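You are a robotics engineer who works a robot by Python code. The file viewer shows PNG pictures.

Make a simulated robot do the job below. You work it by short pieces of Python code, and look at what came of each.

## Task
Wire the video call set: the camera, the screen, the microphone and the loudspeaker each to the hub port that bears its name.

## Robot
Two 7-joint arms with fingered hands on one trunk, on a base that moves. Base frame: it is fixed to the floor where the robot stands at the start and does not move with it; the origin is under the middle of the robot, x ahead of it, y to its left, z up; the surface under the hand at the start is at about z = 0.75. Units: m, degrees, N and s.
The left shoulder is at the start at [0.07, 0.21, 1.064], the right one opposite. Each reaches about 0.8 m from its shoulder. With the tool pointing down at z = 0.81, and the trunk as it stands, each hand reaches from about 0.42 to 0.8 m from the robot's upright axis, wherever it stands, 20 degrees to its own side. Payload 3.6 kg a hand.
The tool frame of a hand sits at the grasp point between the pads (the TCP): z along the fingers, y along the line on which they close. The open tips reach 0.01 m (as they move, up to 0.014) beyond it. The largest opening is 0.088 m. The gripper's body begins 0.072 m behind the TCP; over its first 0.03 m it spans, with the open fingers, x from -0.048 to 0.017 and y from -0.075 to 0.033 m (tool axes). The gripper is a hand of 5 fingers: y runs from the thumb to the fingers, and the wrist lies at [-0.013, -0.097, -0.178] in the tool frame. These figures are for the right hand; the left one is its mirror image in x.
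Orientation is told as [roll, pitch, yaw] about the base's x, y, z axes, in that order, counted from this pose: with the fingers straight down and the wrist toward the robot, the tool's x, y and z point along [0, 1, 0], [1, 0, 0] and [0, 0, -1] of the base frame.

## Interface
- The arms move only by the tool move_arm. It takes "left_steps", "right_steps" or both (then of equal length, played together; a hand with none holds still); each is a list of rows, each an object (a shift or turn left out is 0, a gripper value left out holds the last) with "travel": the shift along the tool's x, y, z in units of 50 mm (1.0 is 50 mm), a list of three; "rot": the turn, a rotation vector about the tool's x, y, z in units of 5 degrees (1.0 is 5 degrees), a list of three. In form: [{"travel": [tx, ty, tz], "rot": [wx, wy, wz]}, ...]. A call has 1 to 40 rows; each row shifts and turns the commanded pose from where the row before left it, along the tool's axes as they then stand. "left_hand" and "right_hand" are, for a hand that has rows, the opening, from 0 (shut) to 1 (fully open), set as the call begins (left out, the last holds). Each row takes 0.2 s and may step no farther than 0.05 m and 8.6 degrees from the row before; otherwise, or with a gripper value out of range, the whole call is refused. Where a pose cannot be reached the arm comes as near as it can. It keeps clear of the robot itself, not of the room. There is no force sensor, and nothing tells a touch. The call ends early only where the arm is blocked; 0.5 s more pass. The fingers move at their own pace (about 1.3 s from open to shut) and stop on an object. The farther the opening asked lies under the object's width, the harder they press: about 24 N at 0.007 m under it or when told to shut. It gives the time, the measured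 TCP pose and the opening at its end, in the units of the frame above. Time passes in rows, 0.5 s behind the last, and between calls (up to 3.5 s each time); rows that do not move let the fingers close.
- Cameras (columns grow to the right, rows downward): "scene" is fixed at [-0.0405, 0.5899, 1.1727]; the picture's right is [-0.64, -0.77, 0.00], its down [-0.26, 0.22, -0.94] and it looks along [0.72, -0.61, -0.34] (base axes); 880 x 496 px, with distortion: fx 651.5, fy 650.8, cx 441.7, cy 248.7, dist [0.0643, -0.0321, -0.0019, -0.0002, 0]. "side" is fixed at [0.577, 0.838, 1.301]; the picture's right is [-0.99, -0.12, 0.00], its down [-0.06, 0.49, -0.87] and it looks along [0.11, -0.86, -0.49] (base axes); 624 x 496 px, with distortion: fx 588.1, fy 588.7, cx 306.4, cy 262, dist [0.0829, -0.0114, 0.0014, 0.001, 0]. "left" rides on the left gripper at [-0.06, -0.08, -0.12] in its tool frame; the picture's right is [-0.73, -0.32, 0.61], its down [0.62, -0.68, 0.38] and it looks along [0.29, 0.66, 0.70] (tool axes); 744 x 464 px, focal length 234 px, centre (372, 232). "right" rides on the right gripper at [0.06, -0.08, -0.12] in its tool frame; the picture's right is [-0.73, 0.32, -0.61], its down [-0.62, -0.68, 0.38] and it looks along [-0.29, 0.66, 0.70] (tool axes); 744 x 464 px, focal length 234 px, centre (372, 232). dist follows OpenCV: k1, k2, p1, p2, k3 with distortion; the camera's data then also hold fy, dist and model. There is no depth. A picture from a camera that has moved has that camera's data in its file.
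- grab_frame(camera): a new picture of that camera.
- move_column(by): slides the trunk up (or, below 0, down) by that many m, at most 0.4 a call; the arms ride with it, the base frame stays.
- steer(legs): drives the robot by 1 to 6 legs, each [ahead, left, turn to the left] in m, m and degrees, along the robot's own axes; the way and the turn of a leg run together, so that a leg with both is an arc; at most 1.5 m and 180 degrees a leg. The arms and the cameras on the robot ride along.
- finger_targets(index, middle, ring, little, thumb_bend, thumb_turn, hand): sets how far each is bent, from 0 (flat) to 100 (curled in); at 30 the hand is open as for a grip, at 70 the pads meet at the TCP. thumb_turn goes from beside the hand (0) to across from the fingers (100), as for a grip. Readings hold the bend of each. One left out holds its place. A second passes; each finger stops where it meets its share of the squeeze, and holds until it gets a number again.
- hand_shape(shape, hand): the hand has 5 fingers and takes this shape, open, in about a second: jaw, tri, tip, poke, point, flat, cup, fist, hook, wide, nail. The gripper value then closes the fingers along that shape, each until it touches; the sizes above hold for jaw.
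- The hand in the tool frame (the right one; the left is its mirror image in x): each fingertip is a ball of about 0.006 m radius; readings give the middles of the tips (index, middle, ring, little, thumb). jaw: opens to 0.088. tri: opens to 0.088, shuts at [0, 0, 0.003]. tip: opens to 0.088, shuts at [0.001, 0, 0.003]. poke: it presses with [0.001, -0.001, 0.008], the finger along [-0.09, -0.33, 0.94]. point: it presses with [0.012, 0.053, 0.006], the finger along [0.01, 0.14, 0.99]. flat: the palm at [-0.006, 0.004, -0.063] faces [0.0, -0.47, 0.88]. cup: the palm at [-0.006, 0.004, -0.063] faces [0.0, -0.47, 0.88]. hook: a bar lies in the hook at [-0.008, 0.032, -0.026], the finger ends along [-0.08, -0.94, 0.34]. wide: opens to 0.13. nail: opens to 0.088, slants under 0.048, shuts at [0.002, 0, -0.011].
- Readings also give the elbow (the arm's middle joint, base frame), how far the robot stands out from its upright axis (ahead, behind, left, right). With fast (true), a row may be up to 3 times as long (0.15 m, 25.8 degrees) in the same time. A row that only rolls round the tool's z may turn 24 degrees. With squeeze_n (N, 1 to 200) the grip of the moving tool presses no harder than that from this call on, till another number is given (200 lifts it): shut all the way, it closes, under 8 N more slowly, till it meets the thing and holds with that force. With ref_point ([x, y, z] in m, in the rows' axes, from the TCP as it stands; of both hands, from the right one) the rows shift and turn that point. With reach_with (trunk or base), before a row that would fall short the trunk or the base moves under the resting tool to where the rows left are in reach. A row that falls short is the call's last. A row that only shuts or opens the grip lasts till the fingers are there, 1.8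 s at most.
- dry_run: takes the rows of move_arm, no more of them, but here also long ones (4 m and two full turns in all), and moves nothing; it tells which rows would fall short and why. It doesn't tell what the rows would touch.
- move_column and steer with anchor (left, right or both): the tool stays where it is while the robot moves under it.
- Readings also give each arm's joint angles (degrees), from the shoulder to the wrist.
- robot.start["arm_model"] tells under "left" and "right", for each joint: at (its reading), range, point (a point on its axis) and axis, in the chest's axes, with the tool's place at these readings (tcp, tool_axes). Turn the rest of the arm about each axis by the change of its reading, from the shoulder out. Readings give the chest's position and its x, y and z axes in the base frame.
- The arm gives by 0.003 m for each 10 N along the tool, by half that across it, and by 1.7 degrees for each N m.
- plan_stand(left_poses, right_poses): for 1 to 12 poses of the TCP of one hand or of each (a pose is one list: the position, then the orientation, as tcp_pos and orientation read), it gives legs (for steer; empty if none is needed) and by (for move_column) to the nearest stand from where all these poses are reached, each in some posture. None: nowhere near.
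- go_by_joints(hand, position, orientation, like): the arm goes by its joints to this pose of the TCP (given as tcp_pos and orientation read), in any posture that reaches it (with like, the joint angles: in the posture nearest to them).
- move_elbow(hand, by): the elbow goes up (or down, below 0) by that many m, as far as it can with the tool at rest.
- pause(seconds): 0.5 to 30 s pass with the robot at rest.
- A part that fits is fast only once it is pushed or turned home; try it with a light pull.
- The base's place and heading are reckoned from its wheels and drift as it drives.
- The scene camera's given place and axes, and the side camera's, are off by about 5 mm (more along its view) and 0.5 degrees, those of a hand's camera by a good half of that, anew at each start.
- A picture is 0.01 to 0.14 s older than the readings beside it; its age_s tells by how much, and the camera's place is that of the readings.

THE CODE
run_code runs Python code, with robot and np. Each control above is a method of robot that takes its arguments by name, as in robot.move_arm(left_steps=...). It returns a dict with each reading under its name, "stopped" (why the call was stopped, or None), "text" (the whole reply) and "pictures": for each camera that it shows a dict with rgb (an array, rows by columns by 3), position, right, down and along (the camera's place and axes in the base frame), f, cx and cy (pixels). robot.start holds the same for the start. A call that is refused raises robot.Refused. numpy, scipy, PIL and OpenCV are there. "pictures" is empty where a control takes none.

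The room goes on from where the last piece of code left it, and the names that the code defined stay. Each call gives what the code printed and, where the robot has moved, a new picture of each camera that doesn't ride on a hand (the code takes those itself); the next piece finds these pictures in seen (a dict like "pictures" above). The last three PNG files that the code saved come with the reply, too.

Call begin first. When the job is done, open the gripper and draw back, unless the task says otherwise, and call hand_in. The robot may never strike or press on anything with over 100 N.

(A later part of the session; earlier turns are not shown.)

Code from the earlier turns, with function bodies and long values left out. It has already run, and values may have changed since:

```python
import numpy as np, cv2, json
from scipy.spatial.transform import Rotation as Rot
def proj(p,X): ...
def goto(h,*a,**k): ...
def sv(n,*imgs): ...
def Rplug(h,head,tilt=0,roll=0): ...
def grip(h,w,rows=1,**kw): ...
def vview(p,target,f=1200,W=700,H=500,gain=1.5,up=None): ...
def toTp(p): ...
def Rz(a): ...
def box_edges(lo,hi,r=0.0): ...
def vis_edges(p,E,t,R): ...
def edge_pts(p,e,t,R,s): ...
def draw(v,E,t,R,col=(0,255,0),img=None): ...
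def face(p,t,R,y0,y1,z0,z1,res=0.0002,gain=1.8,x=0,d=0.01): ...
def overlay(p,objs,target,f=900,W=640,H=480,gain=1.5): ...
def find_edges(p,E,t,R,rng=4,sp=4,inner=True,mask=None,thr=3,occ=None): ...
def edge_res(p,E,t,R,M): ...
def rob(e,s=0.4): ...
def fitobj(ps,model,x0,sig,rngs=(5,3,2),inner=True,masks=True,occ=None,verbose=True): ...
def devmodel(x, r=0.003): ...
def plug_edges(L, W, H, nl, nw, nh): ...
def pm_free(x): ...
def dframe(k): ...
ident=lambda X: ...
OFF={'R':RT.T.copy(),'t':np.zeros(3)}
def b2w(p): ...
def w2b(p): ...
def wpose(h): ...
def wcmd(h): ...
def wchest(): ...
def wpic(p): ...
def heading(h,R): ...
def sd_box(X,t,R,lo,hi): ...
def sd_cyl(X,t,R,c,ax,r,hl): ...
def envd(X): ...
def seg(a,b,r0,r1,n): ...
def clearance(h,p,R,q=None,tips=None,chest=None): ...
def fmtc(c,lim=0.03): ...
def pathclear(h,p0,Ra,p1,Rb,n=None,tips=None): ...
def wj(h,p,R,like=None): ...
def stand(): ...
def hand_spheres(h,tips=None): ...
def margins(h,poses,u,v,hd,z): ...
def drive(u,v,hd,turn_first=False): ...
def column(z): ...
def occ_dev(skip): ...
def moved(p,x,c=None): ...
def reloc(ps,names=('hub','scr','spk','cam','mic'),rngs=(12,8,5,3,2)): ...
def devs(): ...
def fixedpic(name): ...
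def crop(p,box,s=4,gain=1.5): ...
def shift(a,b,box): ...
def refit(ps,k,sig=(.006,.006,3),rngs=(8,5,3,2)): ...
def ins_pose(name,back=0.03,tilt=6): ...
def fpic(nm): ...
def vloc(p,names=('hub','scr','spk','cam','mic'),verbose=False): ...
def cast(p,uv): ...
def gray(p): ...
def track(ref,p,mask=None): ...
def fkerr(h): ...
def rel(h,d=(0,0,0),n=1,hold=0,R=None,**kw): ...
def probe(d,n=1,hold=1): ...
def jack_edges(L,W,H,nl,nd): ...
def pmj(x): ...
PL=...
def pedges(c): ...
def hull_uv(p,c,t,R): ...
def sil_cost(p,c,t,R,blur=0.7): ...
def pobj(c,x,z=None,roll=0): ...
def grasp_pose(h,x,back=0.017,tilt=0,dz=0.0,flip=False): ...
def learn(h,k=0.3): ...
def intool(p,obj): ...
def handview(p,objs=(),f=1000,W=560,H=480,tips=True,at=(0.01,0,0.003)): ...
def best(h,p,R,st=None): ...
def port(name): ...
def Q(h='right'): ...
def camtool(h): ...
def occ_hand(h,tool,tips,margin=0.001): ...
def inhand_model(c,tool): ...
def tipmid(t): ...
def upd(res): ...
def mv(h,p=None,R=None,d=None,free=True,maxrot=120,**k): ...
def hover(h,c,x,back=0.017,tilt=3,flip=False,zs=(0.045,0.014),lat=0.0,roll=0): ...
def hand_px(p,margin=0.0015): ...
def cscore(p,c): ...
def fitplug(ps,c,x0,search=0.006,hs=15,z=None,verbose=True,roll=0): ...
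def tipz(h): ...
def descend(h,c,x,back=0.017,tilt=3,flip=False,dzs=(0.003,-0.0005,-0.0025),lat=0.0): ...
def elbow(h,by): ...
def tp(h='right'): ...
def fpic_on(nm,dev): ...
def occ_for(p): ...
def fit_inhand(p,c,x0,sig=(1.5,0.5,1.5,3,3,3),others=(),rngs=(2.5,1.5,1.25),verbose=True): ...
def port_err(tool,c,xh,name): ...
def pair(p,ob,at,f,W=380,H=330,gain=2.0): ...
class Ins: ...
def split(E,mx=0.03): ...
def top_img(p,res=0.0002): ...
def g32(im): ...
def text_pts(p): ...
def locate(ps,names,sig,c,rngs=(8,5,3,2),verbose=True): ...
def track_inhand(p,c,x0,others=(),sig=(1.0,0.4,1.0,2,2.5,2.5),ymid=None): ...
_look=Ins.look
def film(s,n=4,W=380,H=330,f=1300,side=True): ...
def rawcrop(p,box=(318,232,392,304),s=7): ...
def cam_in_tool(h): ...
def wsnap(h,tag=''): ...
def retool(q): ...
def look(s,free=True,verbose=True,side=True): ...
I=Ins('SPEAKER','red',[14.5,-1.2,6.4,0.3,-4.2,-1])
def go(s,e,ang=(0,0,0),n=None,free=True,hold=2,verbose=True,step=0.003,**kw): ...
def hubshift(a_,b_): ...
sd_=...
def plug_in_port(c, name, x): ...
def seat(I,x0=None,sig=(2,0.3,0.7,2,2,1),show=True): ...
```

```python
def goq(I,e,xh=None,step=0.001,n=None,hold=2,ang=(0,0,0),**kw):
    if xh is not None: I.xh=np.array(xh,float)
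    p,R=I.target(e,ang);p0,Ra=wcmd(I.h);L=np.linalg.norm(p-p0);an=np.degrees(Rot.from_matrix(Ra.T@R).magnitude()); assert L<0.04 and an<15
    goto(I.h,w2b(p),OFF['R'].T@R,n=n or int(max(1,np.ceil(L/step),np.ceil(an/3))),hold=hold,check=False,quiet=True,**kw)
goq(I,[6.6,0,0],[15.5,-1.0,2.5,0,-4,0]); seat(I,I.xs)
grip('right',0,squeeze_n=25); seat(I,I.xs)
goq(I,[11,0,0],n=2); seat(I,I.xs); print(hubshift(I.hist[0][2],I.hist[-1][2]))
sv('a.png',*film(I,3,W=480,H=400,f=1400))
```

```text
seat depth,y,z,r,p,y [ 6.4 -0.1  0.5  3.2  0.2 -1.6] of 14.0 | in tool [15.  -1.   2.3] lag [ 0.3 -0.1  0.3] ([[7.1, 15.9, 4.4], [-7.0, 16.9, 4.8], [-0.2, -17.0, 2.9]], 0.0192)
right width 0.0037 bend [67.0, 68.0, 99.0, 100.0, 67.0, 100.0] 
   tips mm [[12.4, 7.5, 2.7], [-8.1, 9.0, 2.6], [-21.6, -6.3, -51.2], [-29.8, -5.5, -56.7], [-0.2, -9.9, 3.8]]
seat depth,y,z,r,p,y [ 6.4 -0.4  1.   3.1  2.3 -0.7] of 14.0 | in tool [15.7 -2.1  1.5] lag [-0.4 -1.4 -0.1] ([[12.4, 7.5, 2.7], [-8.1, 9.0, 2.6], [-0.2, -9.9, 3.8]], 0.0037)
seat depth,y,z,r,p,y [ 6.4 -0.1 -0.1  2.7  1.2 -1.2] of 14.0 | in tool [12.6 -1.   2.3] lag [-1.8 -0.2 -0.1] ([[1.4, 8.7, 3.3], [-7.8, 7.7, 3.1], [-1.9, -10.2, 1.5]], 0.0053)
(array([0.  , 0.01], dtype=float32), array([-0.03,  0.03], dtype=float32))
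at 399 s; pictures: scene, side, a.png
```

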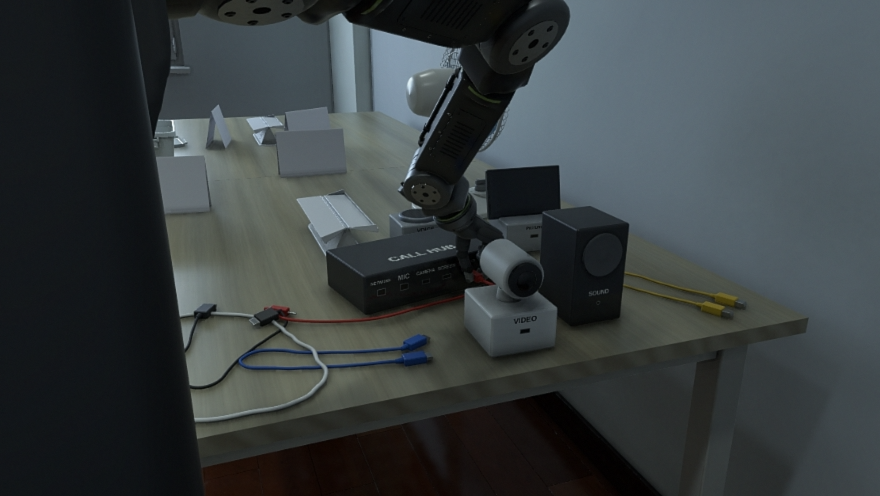

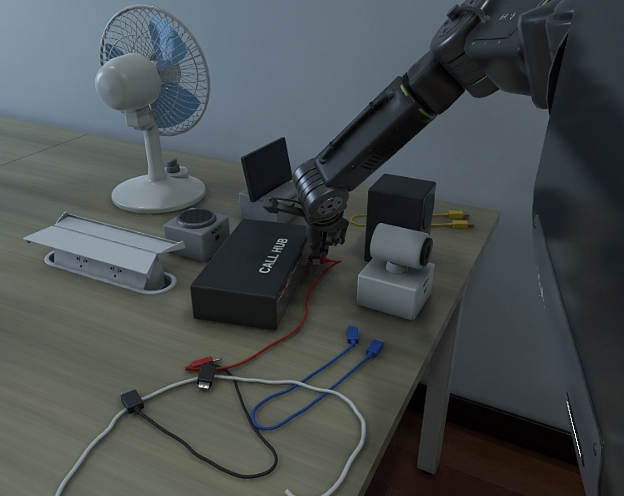

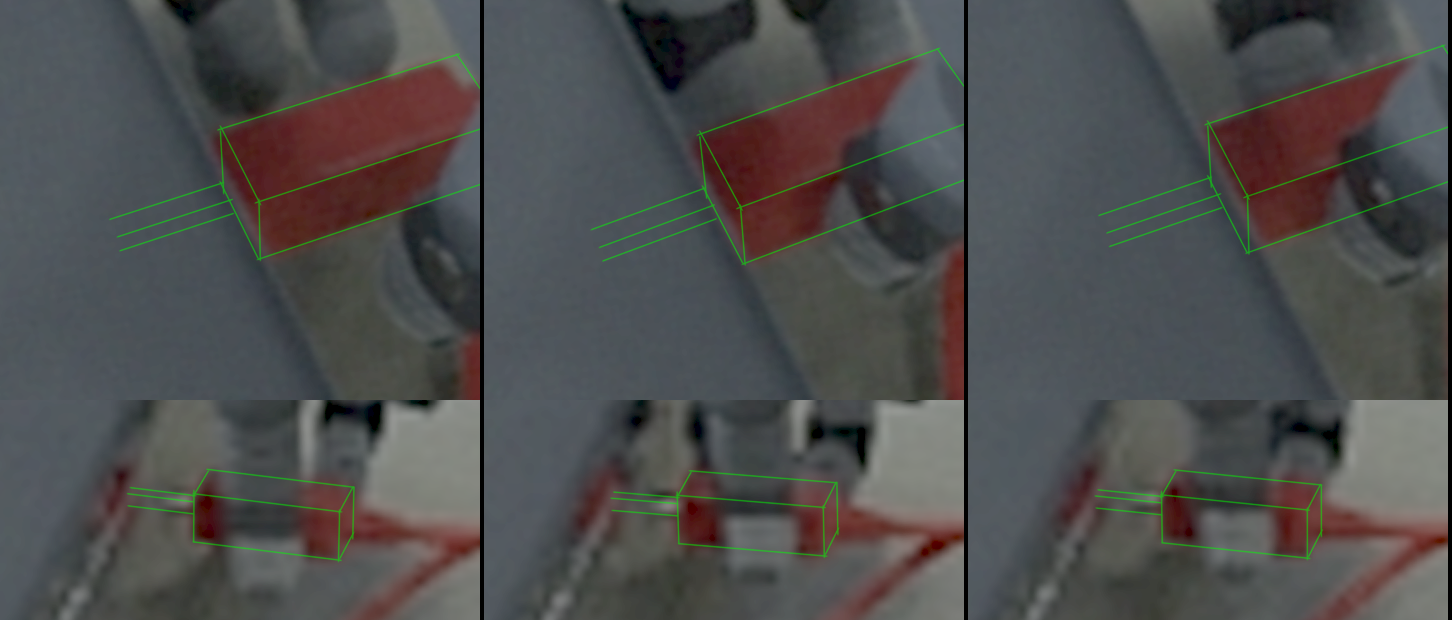

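```python
goq(I,[7.5,0,0]); grip('right',0.02)
goq(I,[6.4,0,0],[16.5,-1.0,2.5,0,-4,0]); seat(I,I.xs)
grip('right',0,squeeze_n=16); seat(I,I.xs)
for x in (8.5,10.5,12.5):
    goq(I,[x,0,0],n=2); seat(I,I.xs)
print(hubshift(I.hist[0][2],I.hist[-1][2]))
sv('a.png',*film(I,4))
```

```text
right width 0.0207 bend [62.0, 61.0, 96.0, 96.0, 61.0, 100.0] 
   tips mm [[7.0, 15.5, 3.4], [-6.8, 14.8, 2.9], [-20.9, -5.7, -48.0], [-30.1, -6.7, -52.2], [-1.1, -17.7, 2.8]]
seat depth,y,z,r,p,y [ 6.8 -0.   0.1  2.3  1.1 -2.3] of 14.0 | in tool [16.4 -0.8  2.8] lag [0.5 0.1 0.3] ([[7.0, 15.5, 3.4], [-6.8, 14.8, 2.9], [-1.1, -17.7, 2.8]], 0.0207)
right width 0.0084 bend [68.0, 67.0, 97.0, 98.0, 66.0, 100.0] 
   tips mm [[7.0, 8.6, 3.4], [-6.5, 9.6, 2.9], [-20.9, -5.5, -49.1], [-29.7, -7.0, -54.6], [0.2, -10.1, 2.3]]
seat depth,y,z,r,p,y [ 6.9 -0.2  0.6  4.5  1.6 -2.2] of 14.0 | in tool [16.6 -0.5  2.3] lag [0.5 0.3 0.4] ([[7.0, 8.6, 3.4], [-6.5, 9.6, 2.9], [0.2, -10.1, 2.3]], 0.0084)
seat depth,y,z,r,p,y [ 6.5 -0.3  0.7  4.4  1.3 -1.9] of 14.0 | in tool [15.5 -1.1  1.8] lag [-1.  -0.5  0. ] ([[7.0, 8.6, 3.4], [-6.5, 9.6, 2.9], [-1.0, -9.9, 2.2]], 0.0071)
seat depth,y,z,r,p,y [ 6.9 -0.5  0.8  4.5  1.6 -1.4] of 14.0 | in tool [15.3 -1.3  1.8] lag [-2.4 -0.8  0.2] ([[7.0, 8.6, 3.4], [-6.5, 9.6, 2.9], [-1.0, -9.9, 2.2]], 0.007)
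seat depth,y,z,r,p,y [ 7.2 -0.5  0.9  4.1  2.  -1.4] of 14.0 | in tool [15.  -1.8  1.7] lag [-3.8 -1.2  0.2] ([[7.0, 8.6, 3.4], [-4.6, 9.0, 3.1], [-1.0, -9.9, 2.2]], 0.006)
(array([ 0.01, -0.01], dtype=float32), array([-0.04, -0.  ], dtype=float32))
at 407 s; pictures: scene, side, a.png
```

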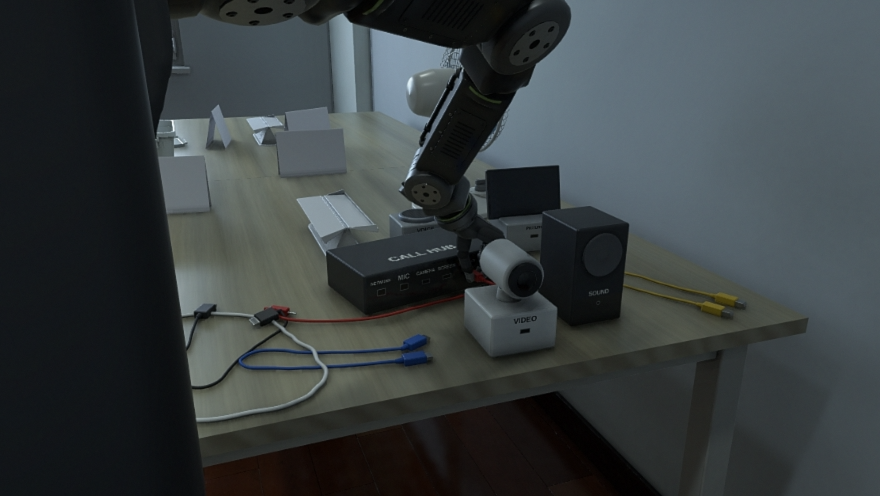

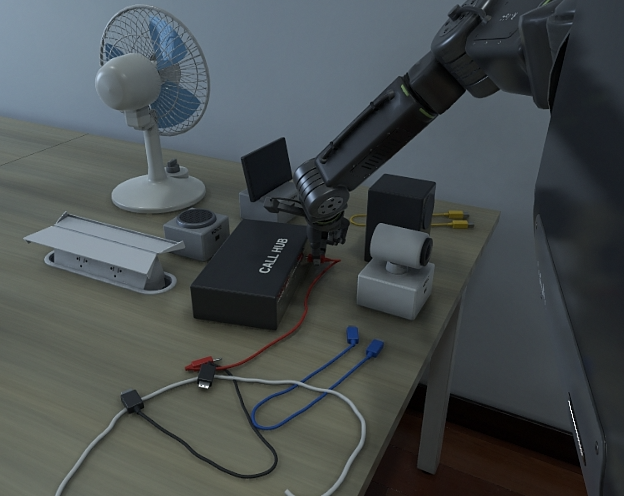

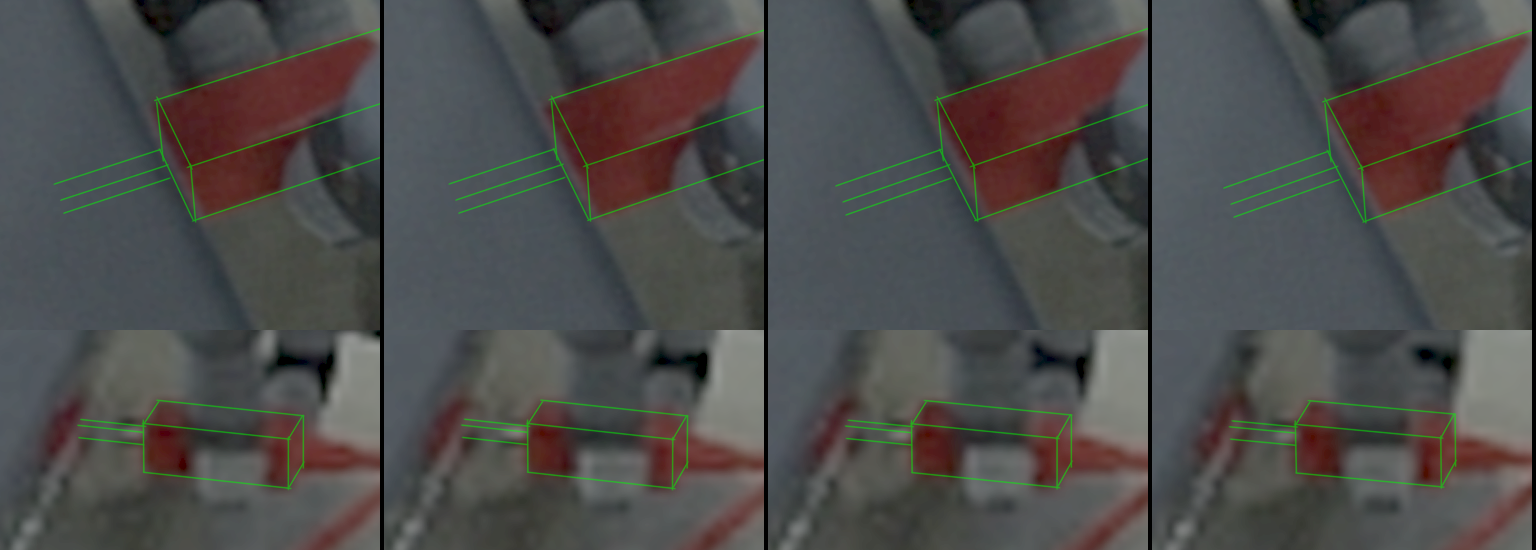

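```python
def rotlag(I): return (Rz(port(I.name)[1]).T@np.degrees(Rot.from_matrix(I.p['tool'][1]@I.p['cmd'][1].T).as_rotvec()-I.bias()[3:])).round(2)
print(rotlag(I))
for y,z in ((1.0,0),(0,-1.0),(-1.0,0),(0,1.0)):
    goq(I,[12,y,z],n=2); seat(I,I.xs); print('   ',rotlag(I))
print(hubshift(I.hist[0][2],I.hist[-1][2]))
sv('a.png',*film(I,4))
```

```text
[-0.21  0.04 -0.11]
seat depth,y,z,r,p,y [ 8.1 -0.2  0.1  3.7 -0.2 -2.9] of 14.0 | in tool [15.3 -0.5  2. ] lag [-2.6 -0.7 -0.4] ([[7.0, 8.6, 3.4], [-8.5, 9.1, 2.9], [0.3, -10.2, 3.2]], 0.0055)
    [-0.14 -0.03  0.12]
seat depth,y,z,r,p,y [ 7.9 -0.2  0.5  3.8 -0.1 -3. ] of 14.0 | in tool [15.5 -1.3  1. ] lag [-2.9 -0.6  0.1] ([[7.0, 8.6, 3.4], [-5.9, 8.2, 2.7], [-0.2, -11.4, 2.5]], 0.0056)
    [-0.14  0.04  0.09]
seat depth,y,z,r,p,y [ 8.1 -0.3  0.6  3.6  0.7 -2.4] of 14.0 | in tool [15.4 -1.7  1.4] lag [-2.8  0.  -0.4] ([[7.0, 7.6, 2.7], [-5.9, 8.2, 2.7], [-0.2, -11.4, 2.5]], 0.0056)
    [-0.12  0.06  0.1 ]
seat depth,y,z,r,p,y [ 8.1 -0.4  0.7  3.1  0.4 -2.2] of 14.0 | in tool [15.7 -1.2  2. ] lag [-3.  -0.6 -0.7] ([[7.0, 9.4, 3.1], [-5.9, 8.2, 2.7], [-0.2, -11.4, 2.5]], 0.0056)
    [-0.12  0.04  0.11]
(array([ 0.01, -0.01], dtype=float32), array([-0.04,  0.02], dtype=float32))
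at 411 s; pictures: scene, side, a.png
```

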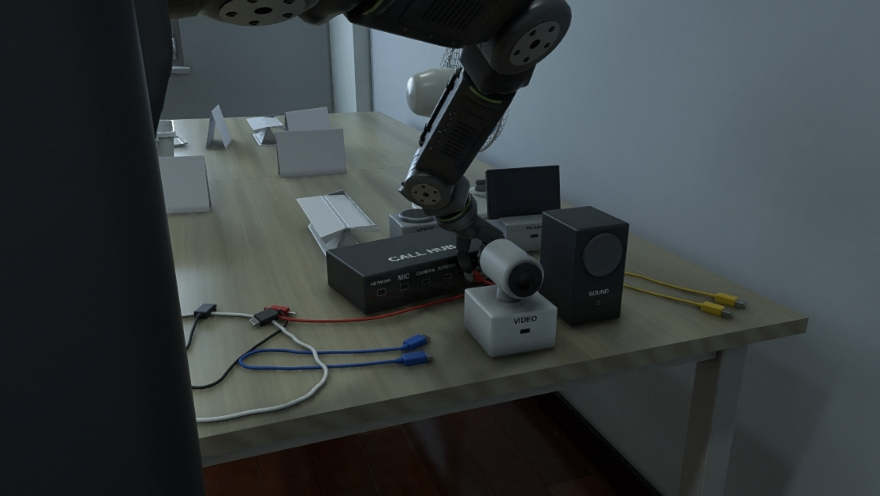

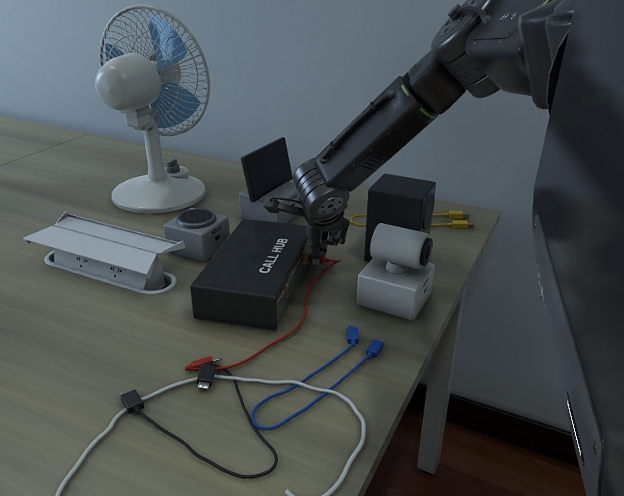

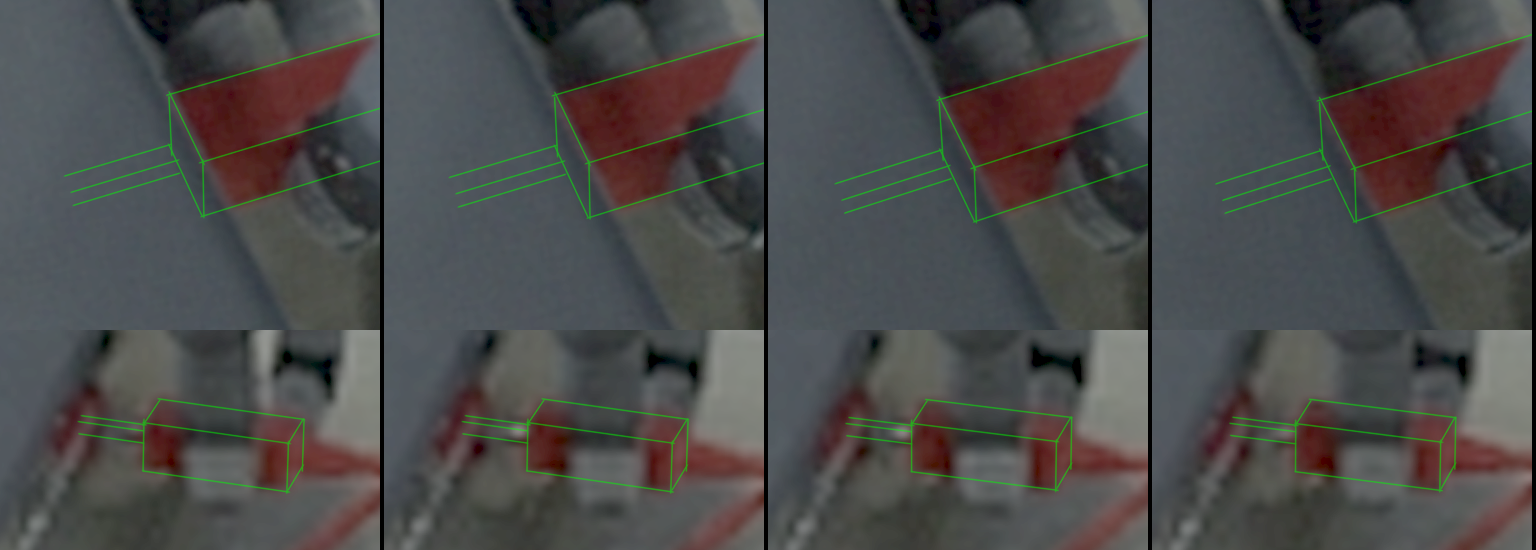

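```python
for x in (14,16,18):
    goq(I,[x,0.3,0],n=2); seat(I,I.xs); print('   ',rotlag(I),hubshift(I.hist[0][2],I.hist[-1][2]))
    if I.lag[0]<-5.5: break
I.clear()
sv('a.png',*film(I,3,W=480))
```

```text
seat depth,y,z,r,p,y [ 8.3 -0.3  0.5  2.7 -0.1 -2.4] of 14.0 | in tool [15.3 -1.2  1.5] lag [-4.5 -0.9 -0.4] ([[6.7, 7.7, 2.9], [-5.9, 8.2, 2.7], [-0.2, -11.4, 2.5]], 0.0056)
    [-0.18  0.07 -0.  ] (array([ 0.02, -0.02], dtype=float32), array([-0.04,  0.02], dtype=float32))
seat depth,y,z,r,p,y [ 4.7 -0.3  0.3  3.1  0.3 -2.8] of 14.0 | in tool [ 9.4 -1.1  1.3] lag [-4.1 -0.7 -0.4] ([[6.9, 9.0, 2.7], [-5.9, 8.2, 2.7], [-0.2, -9.8, 2.0]], 0.0061)
    [-0.18  0.14  0.04] (array([0.03, 0.01], dtype=float32), array([-0.06,  0.02], dtype=float32))
seat depth,y,z,r,p,y [ 3.3 -0.2  0.7  3.5 -0.  -3.3] of 14.0 | in tool [ 6.4 -1.3  0.9] lag [-4.5 -0.7 -0.2] ([[6.9, 9.0, 2.7], [-5.9, 8.2, 2.7], [-0.4, -11.0, 2.0]], 0.0061)
    [-0.15  0.13  0.05] (array([ 0.01, -0.  ], dtype=float32), array([-0.04,  0.03], dtype=float32))
hub-index 3
at 414 s; pictures: scene, side, a.png
```

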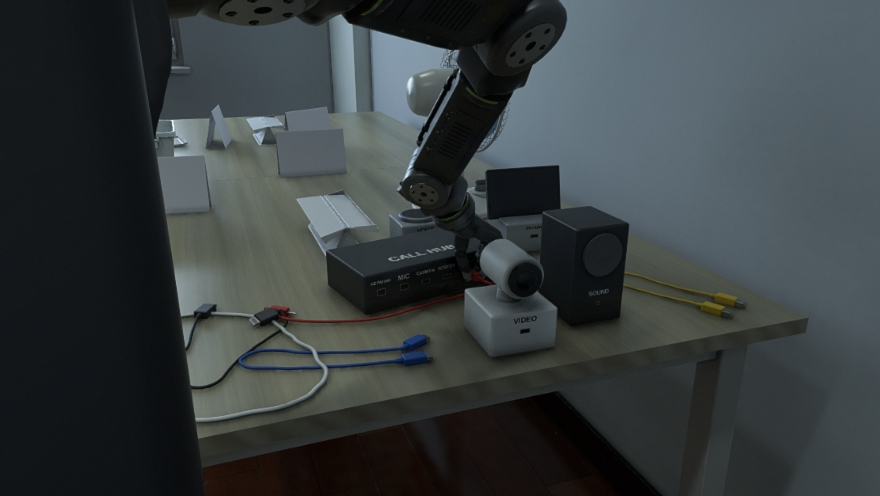

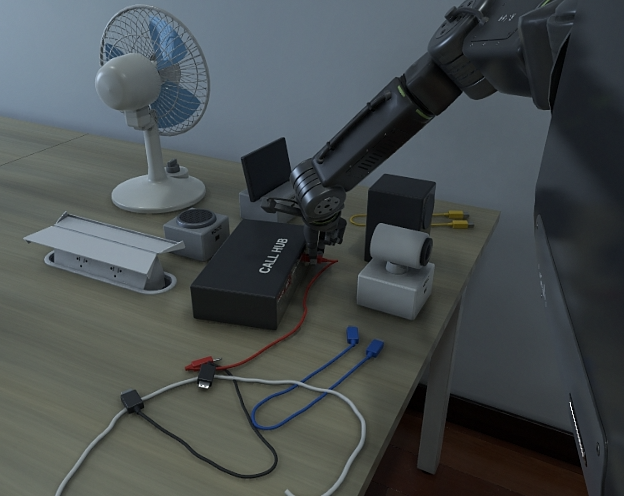

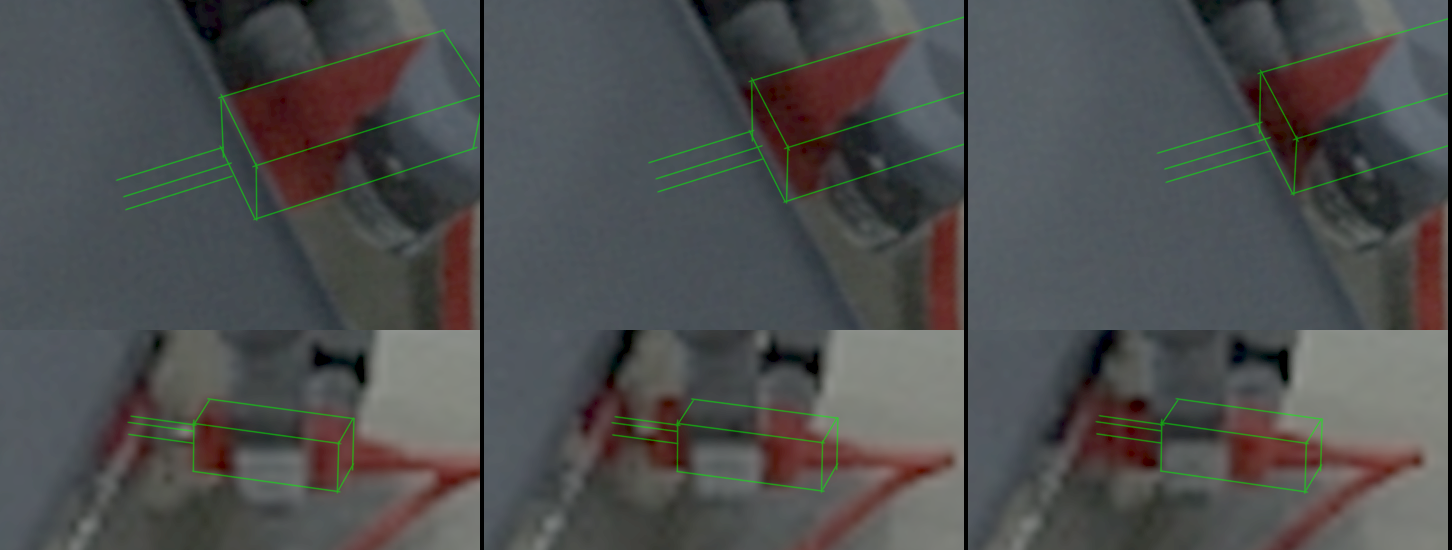

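```python
def dev_px(p,c,ob):
    """neutralise colour score where a device hides the plug"""
    S=cscore(p,c);uv=proj(p,ob[1]).astype(int);U,V=np.meshgrid(np.arange(max(0,uv[0]-70),min(S.shape[1],uv[0]+70)),np.arange(max(0,uv[1]-70),min(S.shape[0],uv[1]+70)))
    X,ok,lab=cast(p,np.c_[U.ravel(),V.ravel()]);hid=(np.linalg.norm(X-p['position'],axis=1)<np.linalg.norm(ob[1]-p['position'])-0.012)&(lab!='table')
    S[V.ravel()[hid],U.ravel()[hid]]=0.5
def seat(I,x0=None,sig=(1.5,0.3,0.4,1,1,1)):
    q=_look(I,False,False);sd_=fpic_on('side',I.dev);x0=np.array([I.e[0] if x0 is None else x0[0],0,0,0,0,0],float)
    if I.c!='black':
        for p in (q,sd_): dev_px(p,I.c,plug_in_port(I.c,I.name,x0))
        ds=np.arange(max(0,x0[0]-4),min(x0[0]+6,PL[I.c]['nl']*1000+1.5),0.25)
        x0[0]=min(ds,key=lambda d:sum(w*sil_cost(p,I.c,*plug_in_port(I.c,I.name,np.r_[d,x0[1:]])[1:]) for p,w in((q,0.05),(sd_,1))))
    x=fitobj([q,sd_],lambda x:plug_in_port(I.c,I.name,x),x0,sig,rngs=(1.5,1.25),masks=False,occ=occ_for(q),verbose=False)
    ob=plug_in_port(I.c,I.name,x);t,R=q['tool'];I.xs=x
    print('seat depth,y,z,r,p,y',x.round(1),'of',PL[I.c]['nl']*1000,'| in tool',(R.T@(ob[1]-t)*1000).round(1),'lag',I.lag.round(1),tp(I.h))
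    I.hist.append((q,np.r_[R.T@(ob[1]-t)*1000,Rot.from_matrix(R.T@ob[2]@np.diag([1,-1,-1.])).as_euler('xyz',degrees=True)],sd_)); return x
seat(I,[11])
for x in (20,21.5):
    goq(I,[x,0.3,0],n=2); seat(I,I.xs); print('   ',rotlag(I),hubshift(I.hist[0][2],I.hist[-1][2]))
I.clear()
sv('a.png',*film(I,3,W=480))
```

```text
seat depth,y,z,r,p,y [15.   0.1  0.2  0.1  0.1 -0.4] of 14.0 | in tool [18.  -1.5  2.1] lag [-4.5 -0.7 -0.2] ([[6.9, 9.0, 2.7], [-5.9, 8.2, 2.7], [-0.4, -11.0, 2.0]], 0.0061)
seat depth,y,z,r,p,y [14.   0.2  0.1  0.   0.3 -0.6] of 14.0 | in tool [15.9 -1.6  1.9] lag [-5.4 -0.7 -0.4] ([[6.6, 8.1, 3.1], [-6.8, 8.3, 2.4], [-0.8, -11.5, 2.2]], 0.0066)
    [-0.21  0.2  -0.06] (array([-0.  , -0.03], dtype=float32), array([-0.04,  0.03], dtype=float32))
seat depth,y,z,r,p,y [13.   0.   0.3  0.   0.3 -0.5] of 14.0 | in tool [14.4 -1.6  1.9] lag [-6.3 -0.9 -0.1] ([[7.0, 8.2, 2.1], [-6.8, 8.3, 2.4], [-0.8, -11.5, 2.2]], 0.0066)
    [-0.26  0.25 -0.11] (array([ 0.  , -0.01], dtype=float32), array([-0.05, -0.  ], dtype=float32))
hub-index 2
at 416 s; pictures: scene, side, a.png
```

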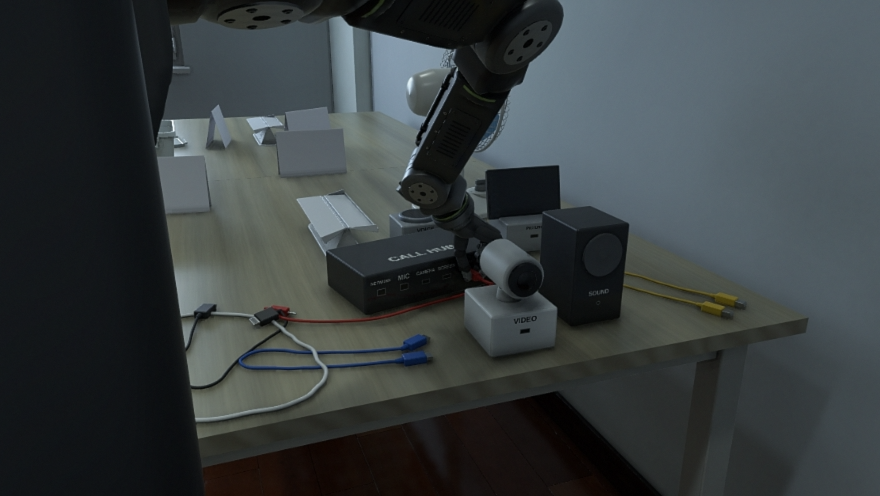

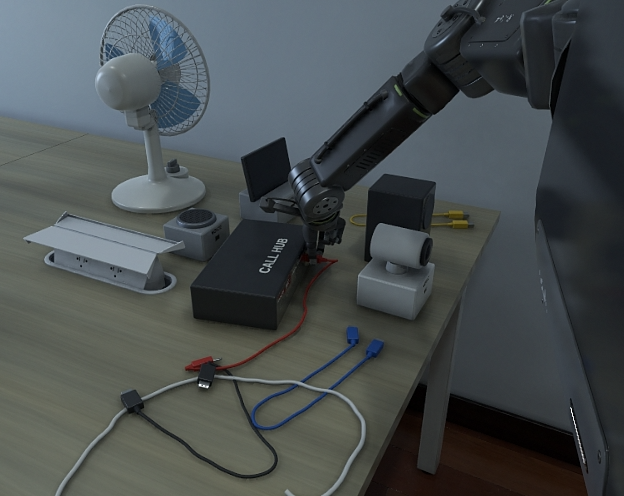

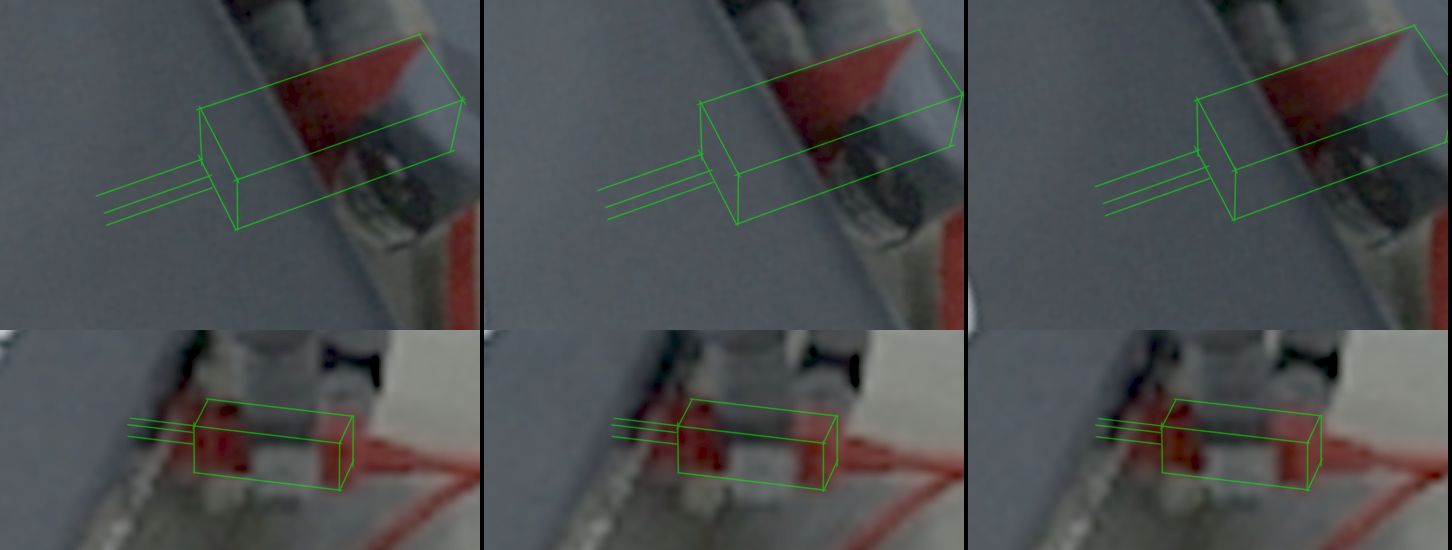

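```python
goq(I,[15.5,0,0],n=3)
grip('right',0.02)
rel('right',Rz(13.2)@[-0.002,0,0.025],n=5,hold=1)
mv('right',[0.625,0.17,0.85],Rplug('right',30,4))
mv('right',[0.615,0.11,0.86],Rplug('right',75,0),hold=3); a=vloc(wsnap('right'),verbose=True)
def seatview(p,c,name,x=None,f=2000,W=560,H=420):
    x=[PL[c]['nl']*1000,0,0,0,0,0] if x is None else x; ob=plug_in_port(c,name,x); return pair(p,ob,ob[1]-ob[2]@[0.01,0,0],f,W,H)
def depth_fit(ps,c,name):
    d0=PL[c]['nl']*1000;oc={id(p):occ_for(p) if p.get('tool') is not None else occ_dev(None) for p in ps}
    E=[e for e in pedges(c) if max(e[0][0],e[1][0])<=1e-6 and min(e[0][0],e[1][0])<-0.01]
    return fitobj(ps,lambda x:(E,)+plug_in_port(c,name,x)[1:],[d0-0.5,0,0,0,0,0],(2,.3,.3,2,1,1),rngs=(3,2,1.25),masks=False,occ=lambda p,X:oc[id(p)](p,X))
sd_=fpic_on('side','hub'); x=depth_fit([a],'red','SPEAKER'); depth_fit([sd_],'red','SPEAKER')
sv('a.png',seatview(a,'red','SPEAKER',x),seatview(sd_,'red','SPEAKER',x,8000))
```

```text
right width 0.0176 bend [60.0, 61.0, 96.0, 97.0, 62.0, 100.0] 
   tips mm [[7.0, 16.2, 3.9], [-6.8, 15.9, 4.2], [-20.5, -5.8, -47.0], [-30.7, -5.5, -52.3], [0.3, -17.2, 2.5]]
right at [0.6254 0.1695 0.8475] hd 29.9 err [ 0.4 -0.5 -2.5] [ 0.3  0.1 -0.1] marg 30 | 
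  WARNING j2 [  79.3   94.7 -116.9   96.5   38.3  -50.7  109.8]
CLEARANCE spk-little 4
Traceback (most recent call last):
  File "code81", line 6, in <module>
    mv('right',[0.615,0.11,0.86],Rplug('right',75,0),hold=3); a=vloc(wsnap('right'),verbose=True)
    ~~^^^^^^^^^^^^^^^^^^^^^^^^^^^^^^^^^^^^^^^^^^^^^^^^^^^^^^
  File "code51", line 14, in mv
    r=_mv(h,p1,Rb,None,**k)
  File "code23", line 82, in mv
    if bad: print('CLEARANCE',fmtc(c)); raise RuntimeError('clearance')
                                        ^^^^^^^^^^^^^^^^^^^^^^^^^^^^^^^
RuntimeError: clearance
at 422 s; pictures: scene, side
```

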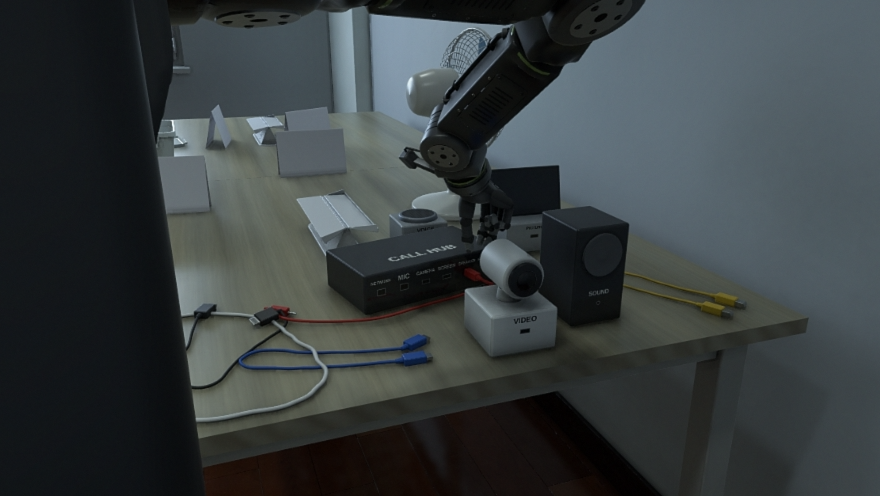

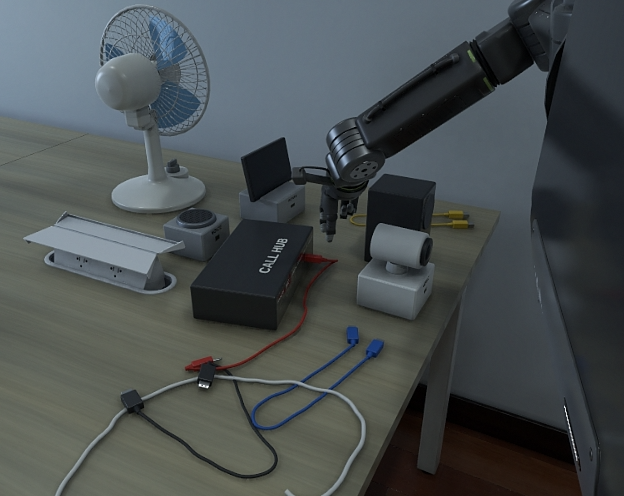

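```python
mv('right',[0.685,0.12,0.845],Rplug('right',60,0),hold=3); a=vloc(wsnap('right'),verbose=True)
def seatview(p,c,name,x=None,f=2000,W=560,H=420):
    x=[PL[c]['nl']*1000,0,0,0,0,0] if x is None else x; ob=plug_in_port(c,name,x); return pair(p,ob,ob[1]-ob[2]@[0.01,0,0],f,W,H)
def depth_fit(ps,c,name):
    d0=PL[c]['nl']*1000;oc={id(p):occ_for(p) if p.get('tool') is not None else occ_dev(None) for p in ps}
    E=[e for e in pedges(c) if max(e[0][0],e[1][0])<=1e-6 and min(e[0][0],e[1][0])<-0.01]
    return fitobj(ps,lambda x:(E,)+plug_in_port(c,name,x)[1:],[d0-0.5,0,0,0,0,0],(2,.3,.3,2,1,1),rngs=(3,2,1.25),masks=False,occ=lambda p,X:oc[id(p)](p,X))
sd_=fpic_on('side','hub'); x=depth_fit([a],'red','SPEAKER'); depth_fit([sd_],'red','SPEAKER')
sv('a.png',seatview(a,'red','SPEAKER',x),seatview(sd_,'red','SPEAKER',x,8000))
```

```text
right at [0.6847 0.1211 0.8459] hd 59.8 err [-0.3  1.1  0.9] [ 0.1 -0.1 -0.2] marg 31 | hub-middle 19
  WARNING j2 [  76.1   87.2 -115.7   71.4   64.6  -22.8   57.1]
locate mm [ 0.55  1.68 -1.02] deg [ 0.01 -0.06  0.01] n 216 med 0.2 text [ 0.   -0.    0.01 -0.03 -0.    0.05 -0.02  0.07 -0.04 -0.  ]
fit [12.9973 -0.1168  0.1762  3.5787  0.1421 -0.5312] n 37 med 0.19
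fit [12.8419 -0.1271  0.2113 -0.093   0.4335  0.3343] n 17 med 0.12
at 424 s; pictures: scene, side, a.png
```

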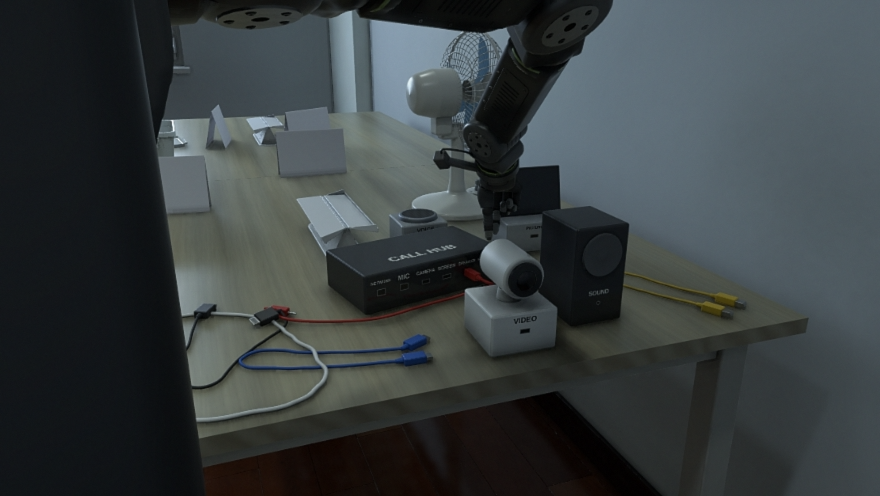

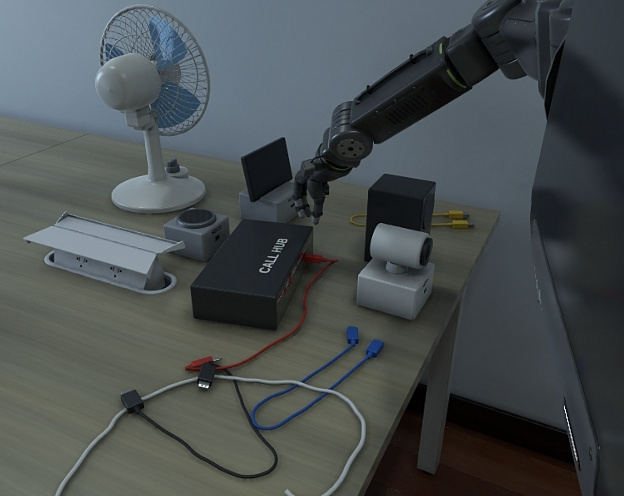

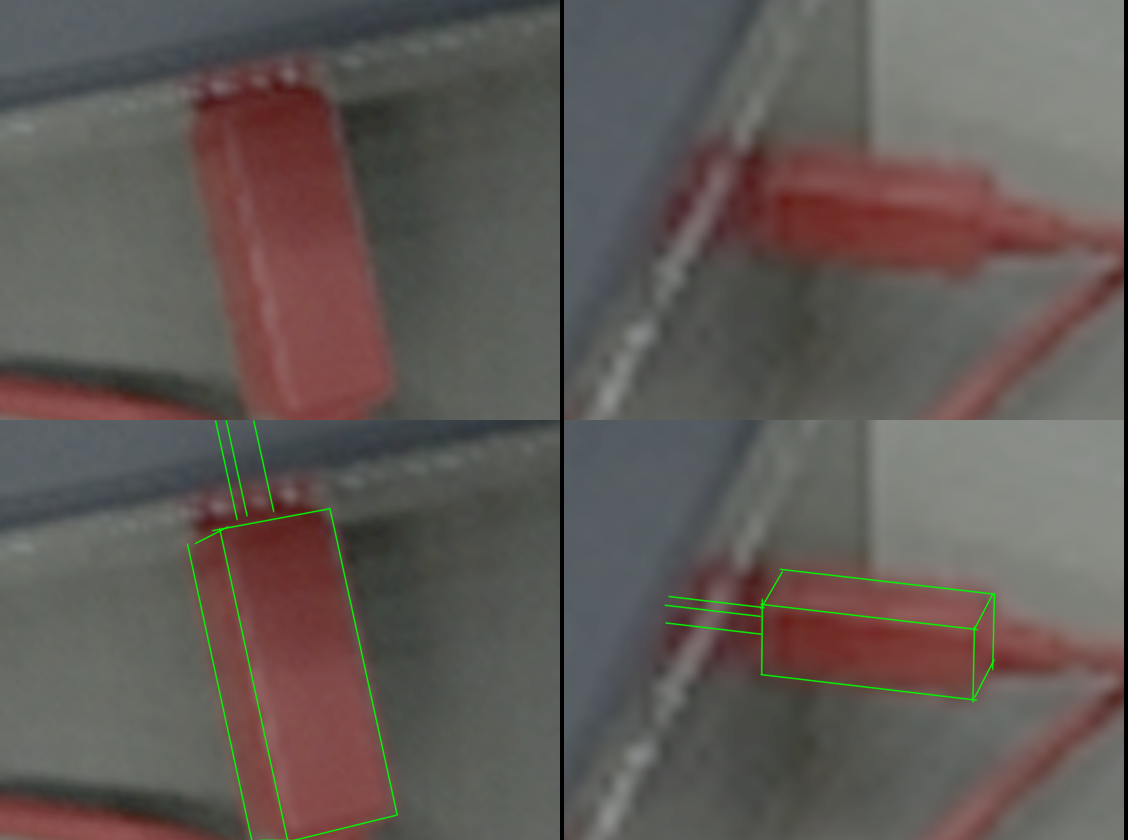

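```python
a_before=a
I.xh=np.array([18.5,-1.0,4.0,0,-10,0]); gp,gR=I.target([13,0,0])
mv('right',gp+[0,0,0.05],gR,free=False); mv('right',gp+[0,0,0.018],gR,free=False,minc=0.003,hold=2)
I.B=[]; _look(I,True,False)
for z in (14,12): goq(I,[13,0,z],step=0.003); _look(I,True,False); print(I.e.round(1))
goq(I,[13,0,0],step=0.003); seat(I,[13]); I.clear()
grip('right',0,squeeze_n=16); seat(I,[13])
for x in (17,19.5,21):
    goq(I,[x,0.3,0],n=2); seat(I,[13]); print('   hand at',I.e.round(1),hubshift(I.hist[0][2],I.hist[-1][2]))
I.clear()
sv('a.png',*film(I,4))
```

```text
right at [0.6515 0.1609 0.8358] hd 13.6 err [-0.3 -0.6  1.7] [-0.1 -0.2  0.1] marg 27 | hub-index 16
  WARNING j2 [  72.2   87.3 -112.    88.7   40.7  -53.9  127.5]
right at [0.6521 0.1568 0.8027] hd 13.7 err [ 0.3 -4.6  0.6] [-0.1 -0.1  0.2] marg 32 | hub-index 8
  WARNING j2 [  68.5   82.2 -115.2   82.7   39.6  -48.7  133. ]
[12.7  0.9 13. ]
[13.2  1.4 12.3]
seat depth,y,z,r,p,y [13.6 -0.2  0.4  0.6 -0.3 -0.2] of 14.0 | in tool [19.1  1.4  4.4] lag [-0.   2.3  0.7] ([[7.0, 16.2, 3.9], [-6.8, 15.9, 4.2], [0.3, -17.2, 2.5]], 0.0176)
hub-index 6
right width 0.0055 bend [66.0, 67.0, 99.0, 100.0, 67.0, 100.0] 
   tips mm [[7.3, 10.0, 4.1], [-6.4, 8.6, 3.4], [-20.8, -5.5, -50.6], [-30.8, -5.8, -56.5], [0.4, -9.8, 1.9]]
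seat depth,y,z,r,p,y [13.3  0.   0.2  0.6 -0.3 -0.6] of 14.0 | in tool [18.6  0.8  4.2] lag [0.2 1.8 0.4] ([[7.3, 10.0, 4.1], [-6.4, 8.6, 3.4], [0.4, -9.8, 1.9]], 0.0055)
seat depth,y,z,r,p,y [13.6 -0.2  0.4  0.3  0.2 -0.2] of 14.0 | in tool [17.7 -0.2  3.6] lag [-2.5  0.4  0.2] ([[6.7, 8.1, 3.7], [-8.4, 8.6, 2.8], [-1.0, -10.0, 2.6]], 0.0053)
   hand at [14.5  0.5  0.2] (array([0.02, 0.01], dtype=float32), array([-0.02,  0.02], dtype=float32))
seat depth,y,z,r,p,y [13.8 -0.2  0.5  0.4  0.4 -0.3] of 14.0 | in tool [17.3 -0.3  3.3] lag [-4.4  0.3  0.1] ([[6.7, 8.1, 3.7], [-8.4, 8.6, 2.8], [-1.0, -10.0, 2.6]], 0.0053)
   hand at [15.2  0.4  0. ] (array([ 0.02, -0.02], dtype=float32), array([-0.02,  0.01], dtype=float32))
seat depth,y,z,r,p,y [13.8 -0.1  0.3  0.2 -0.1 -0.5] of 14.0 | in tool [16.8 -0.2  3.3] lag [-5.5  0.5 -0.1] ([[6.5, 8.4, 3.8], [-8.4, 8.6, 2.8], [-1.0, -10.0, 2.6]], 0.0053)
   hand at [15.5  0.6 -0.1] (array([0.02, 0.01], dtype=float32), array([-0.  ,  0.01], dtype=float32))
hub-index 4
at 435 s; pictures: scene, side, a.png
```

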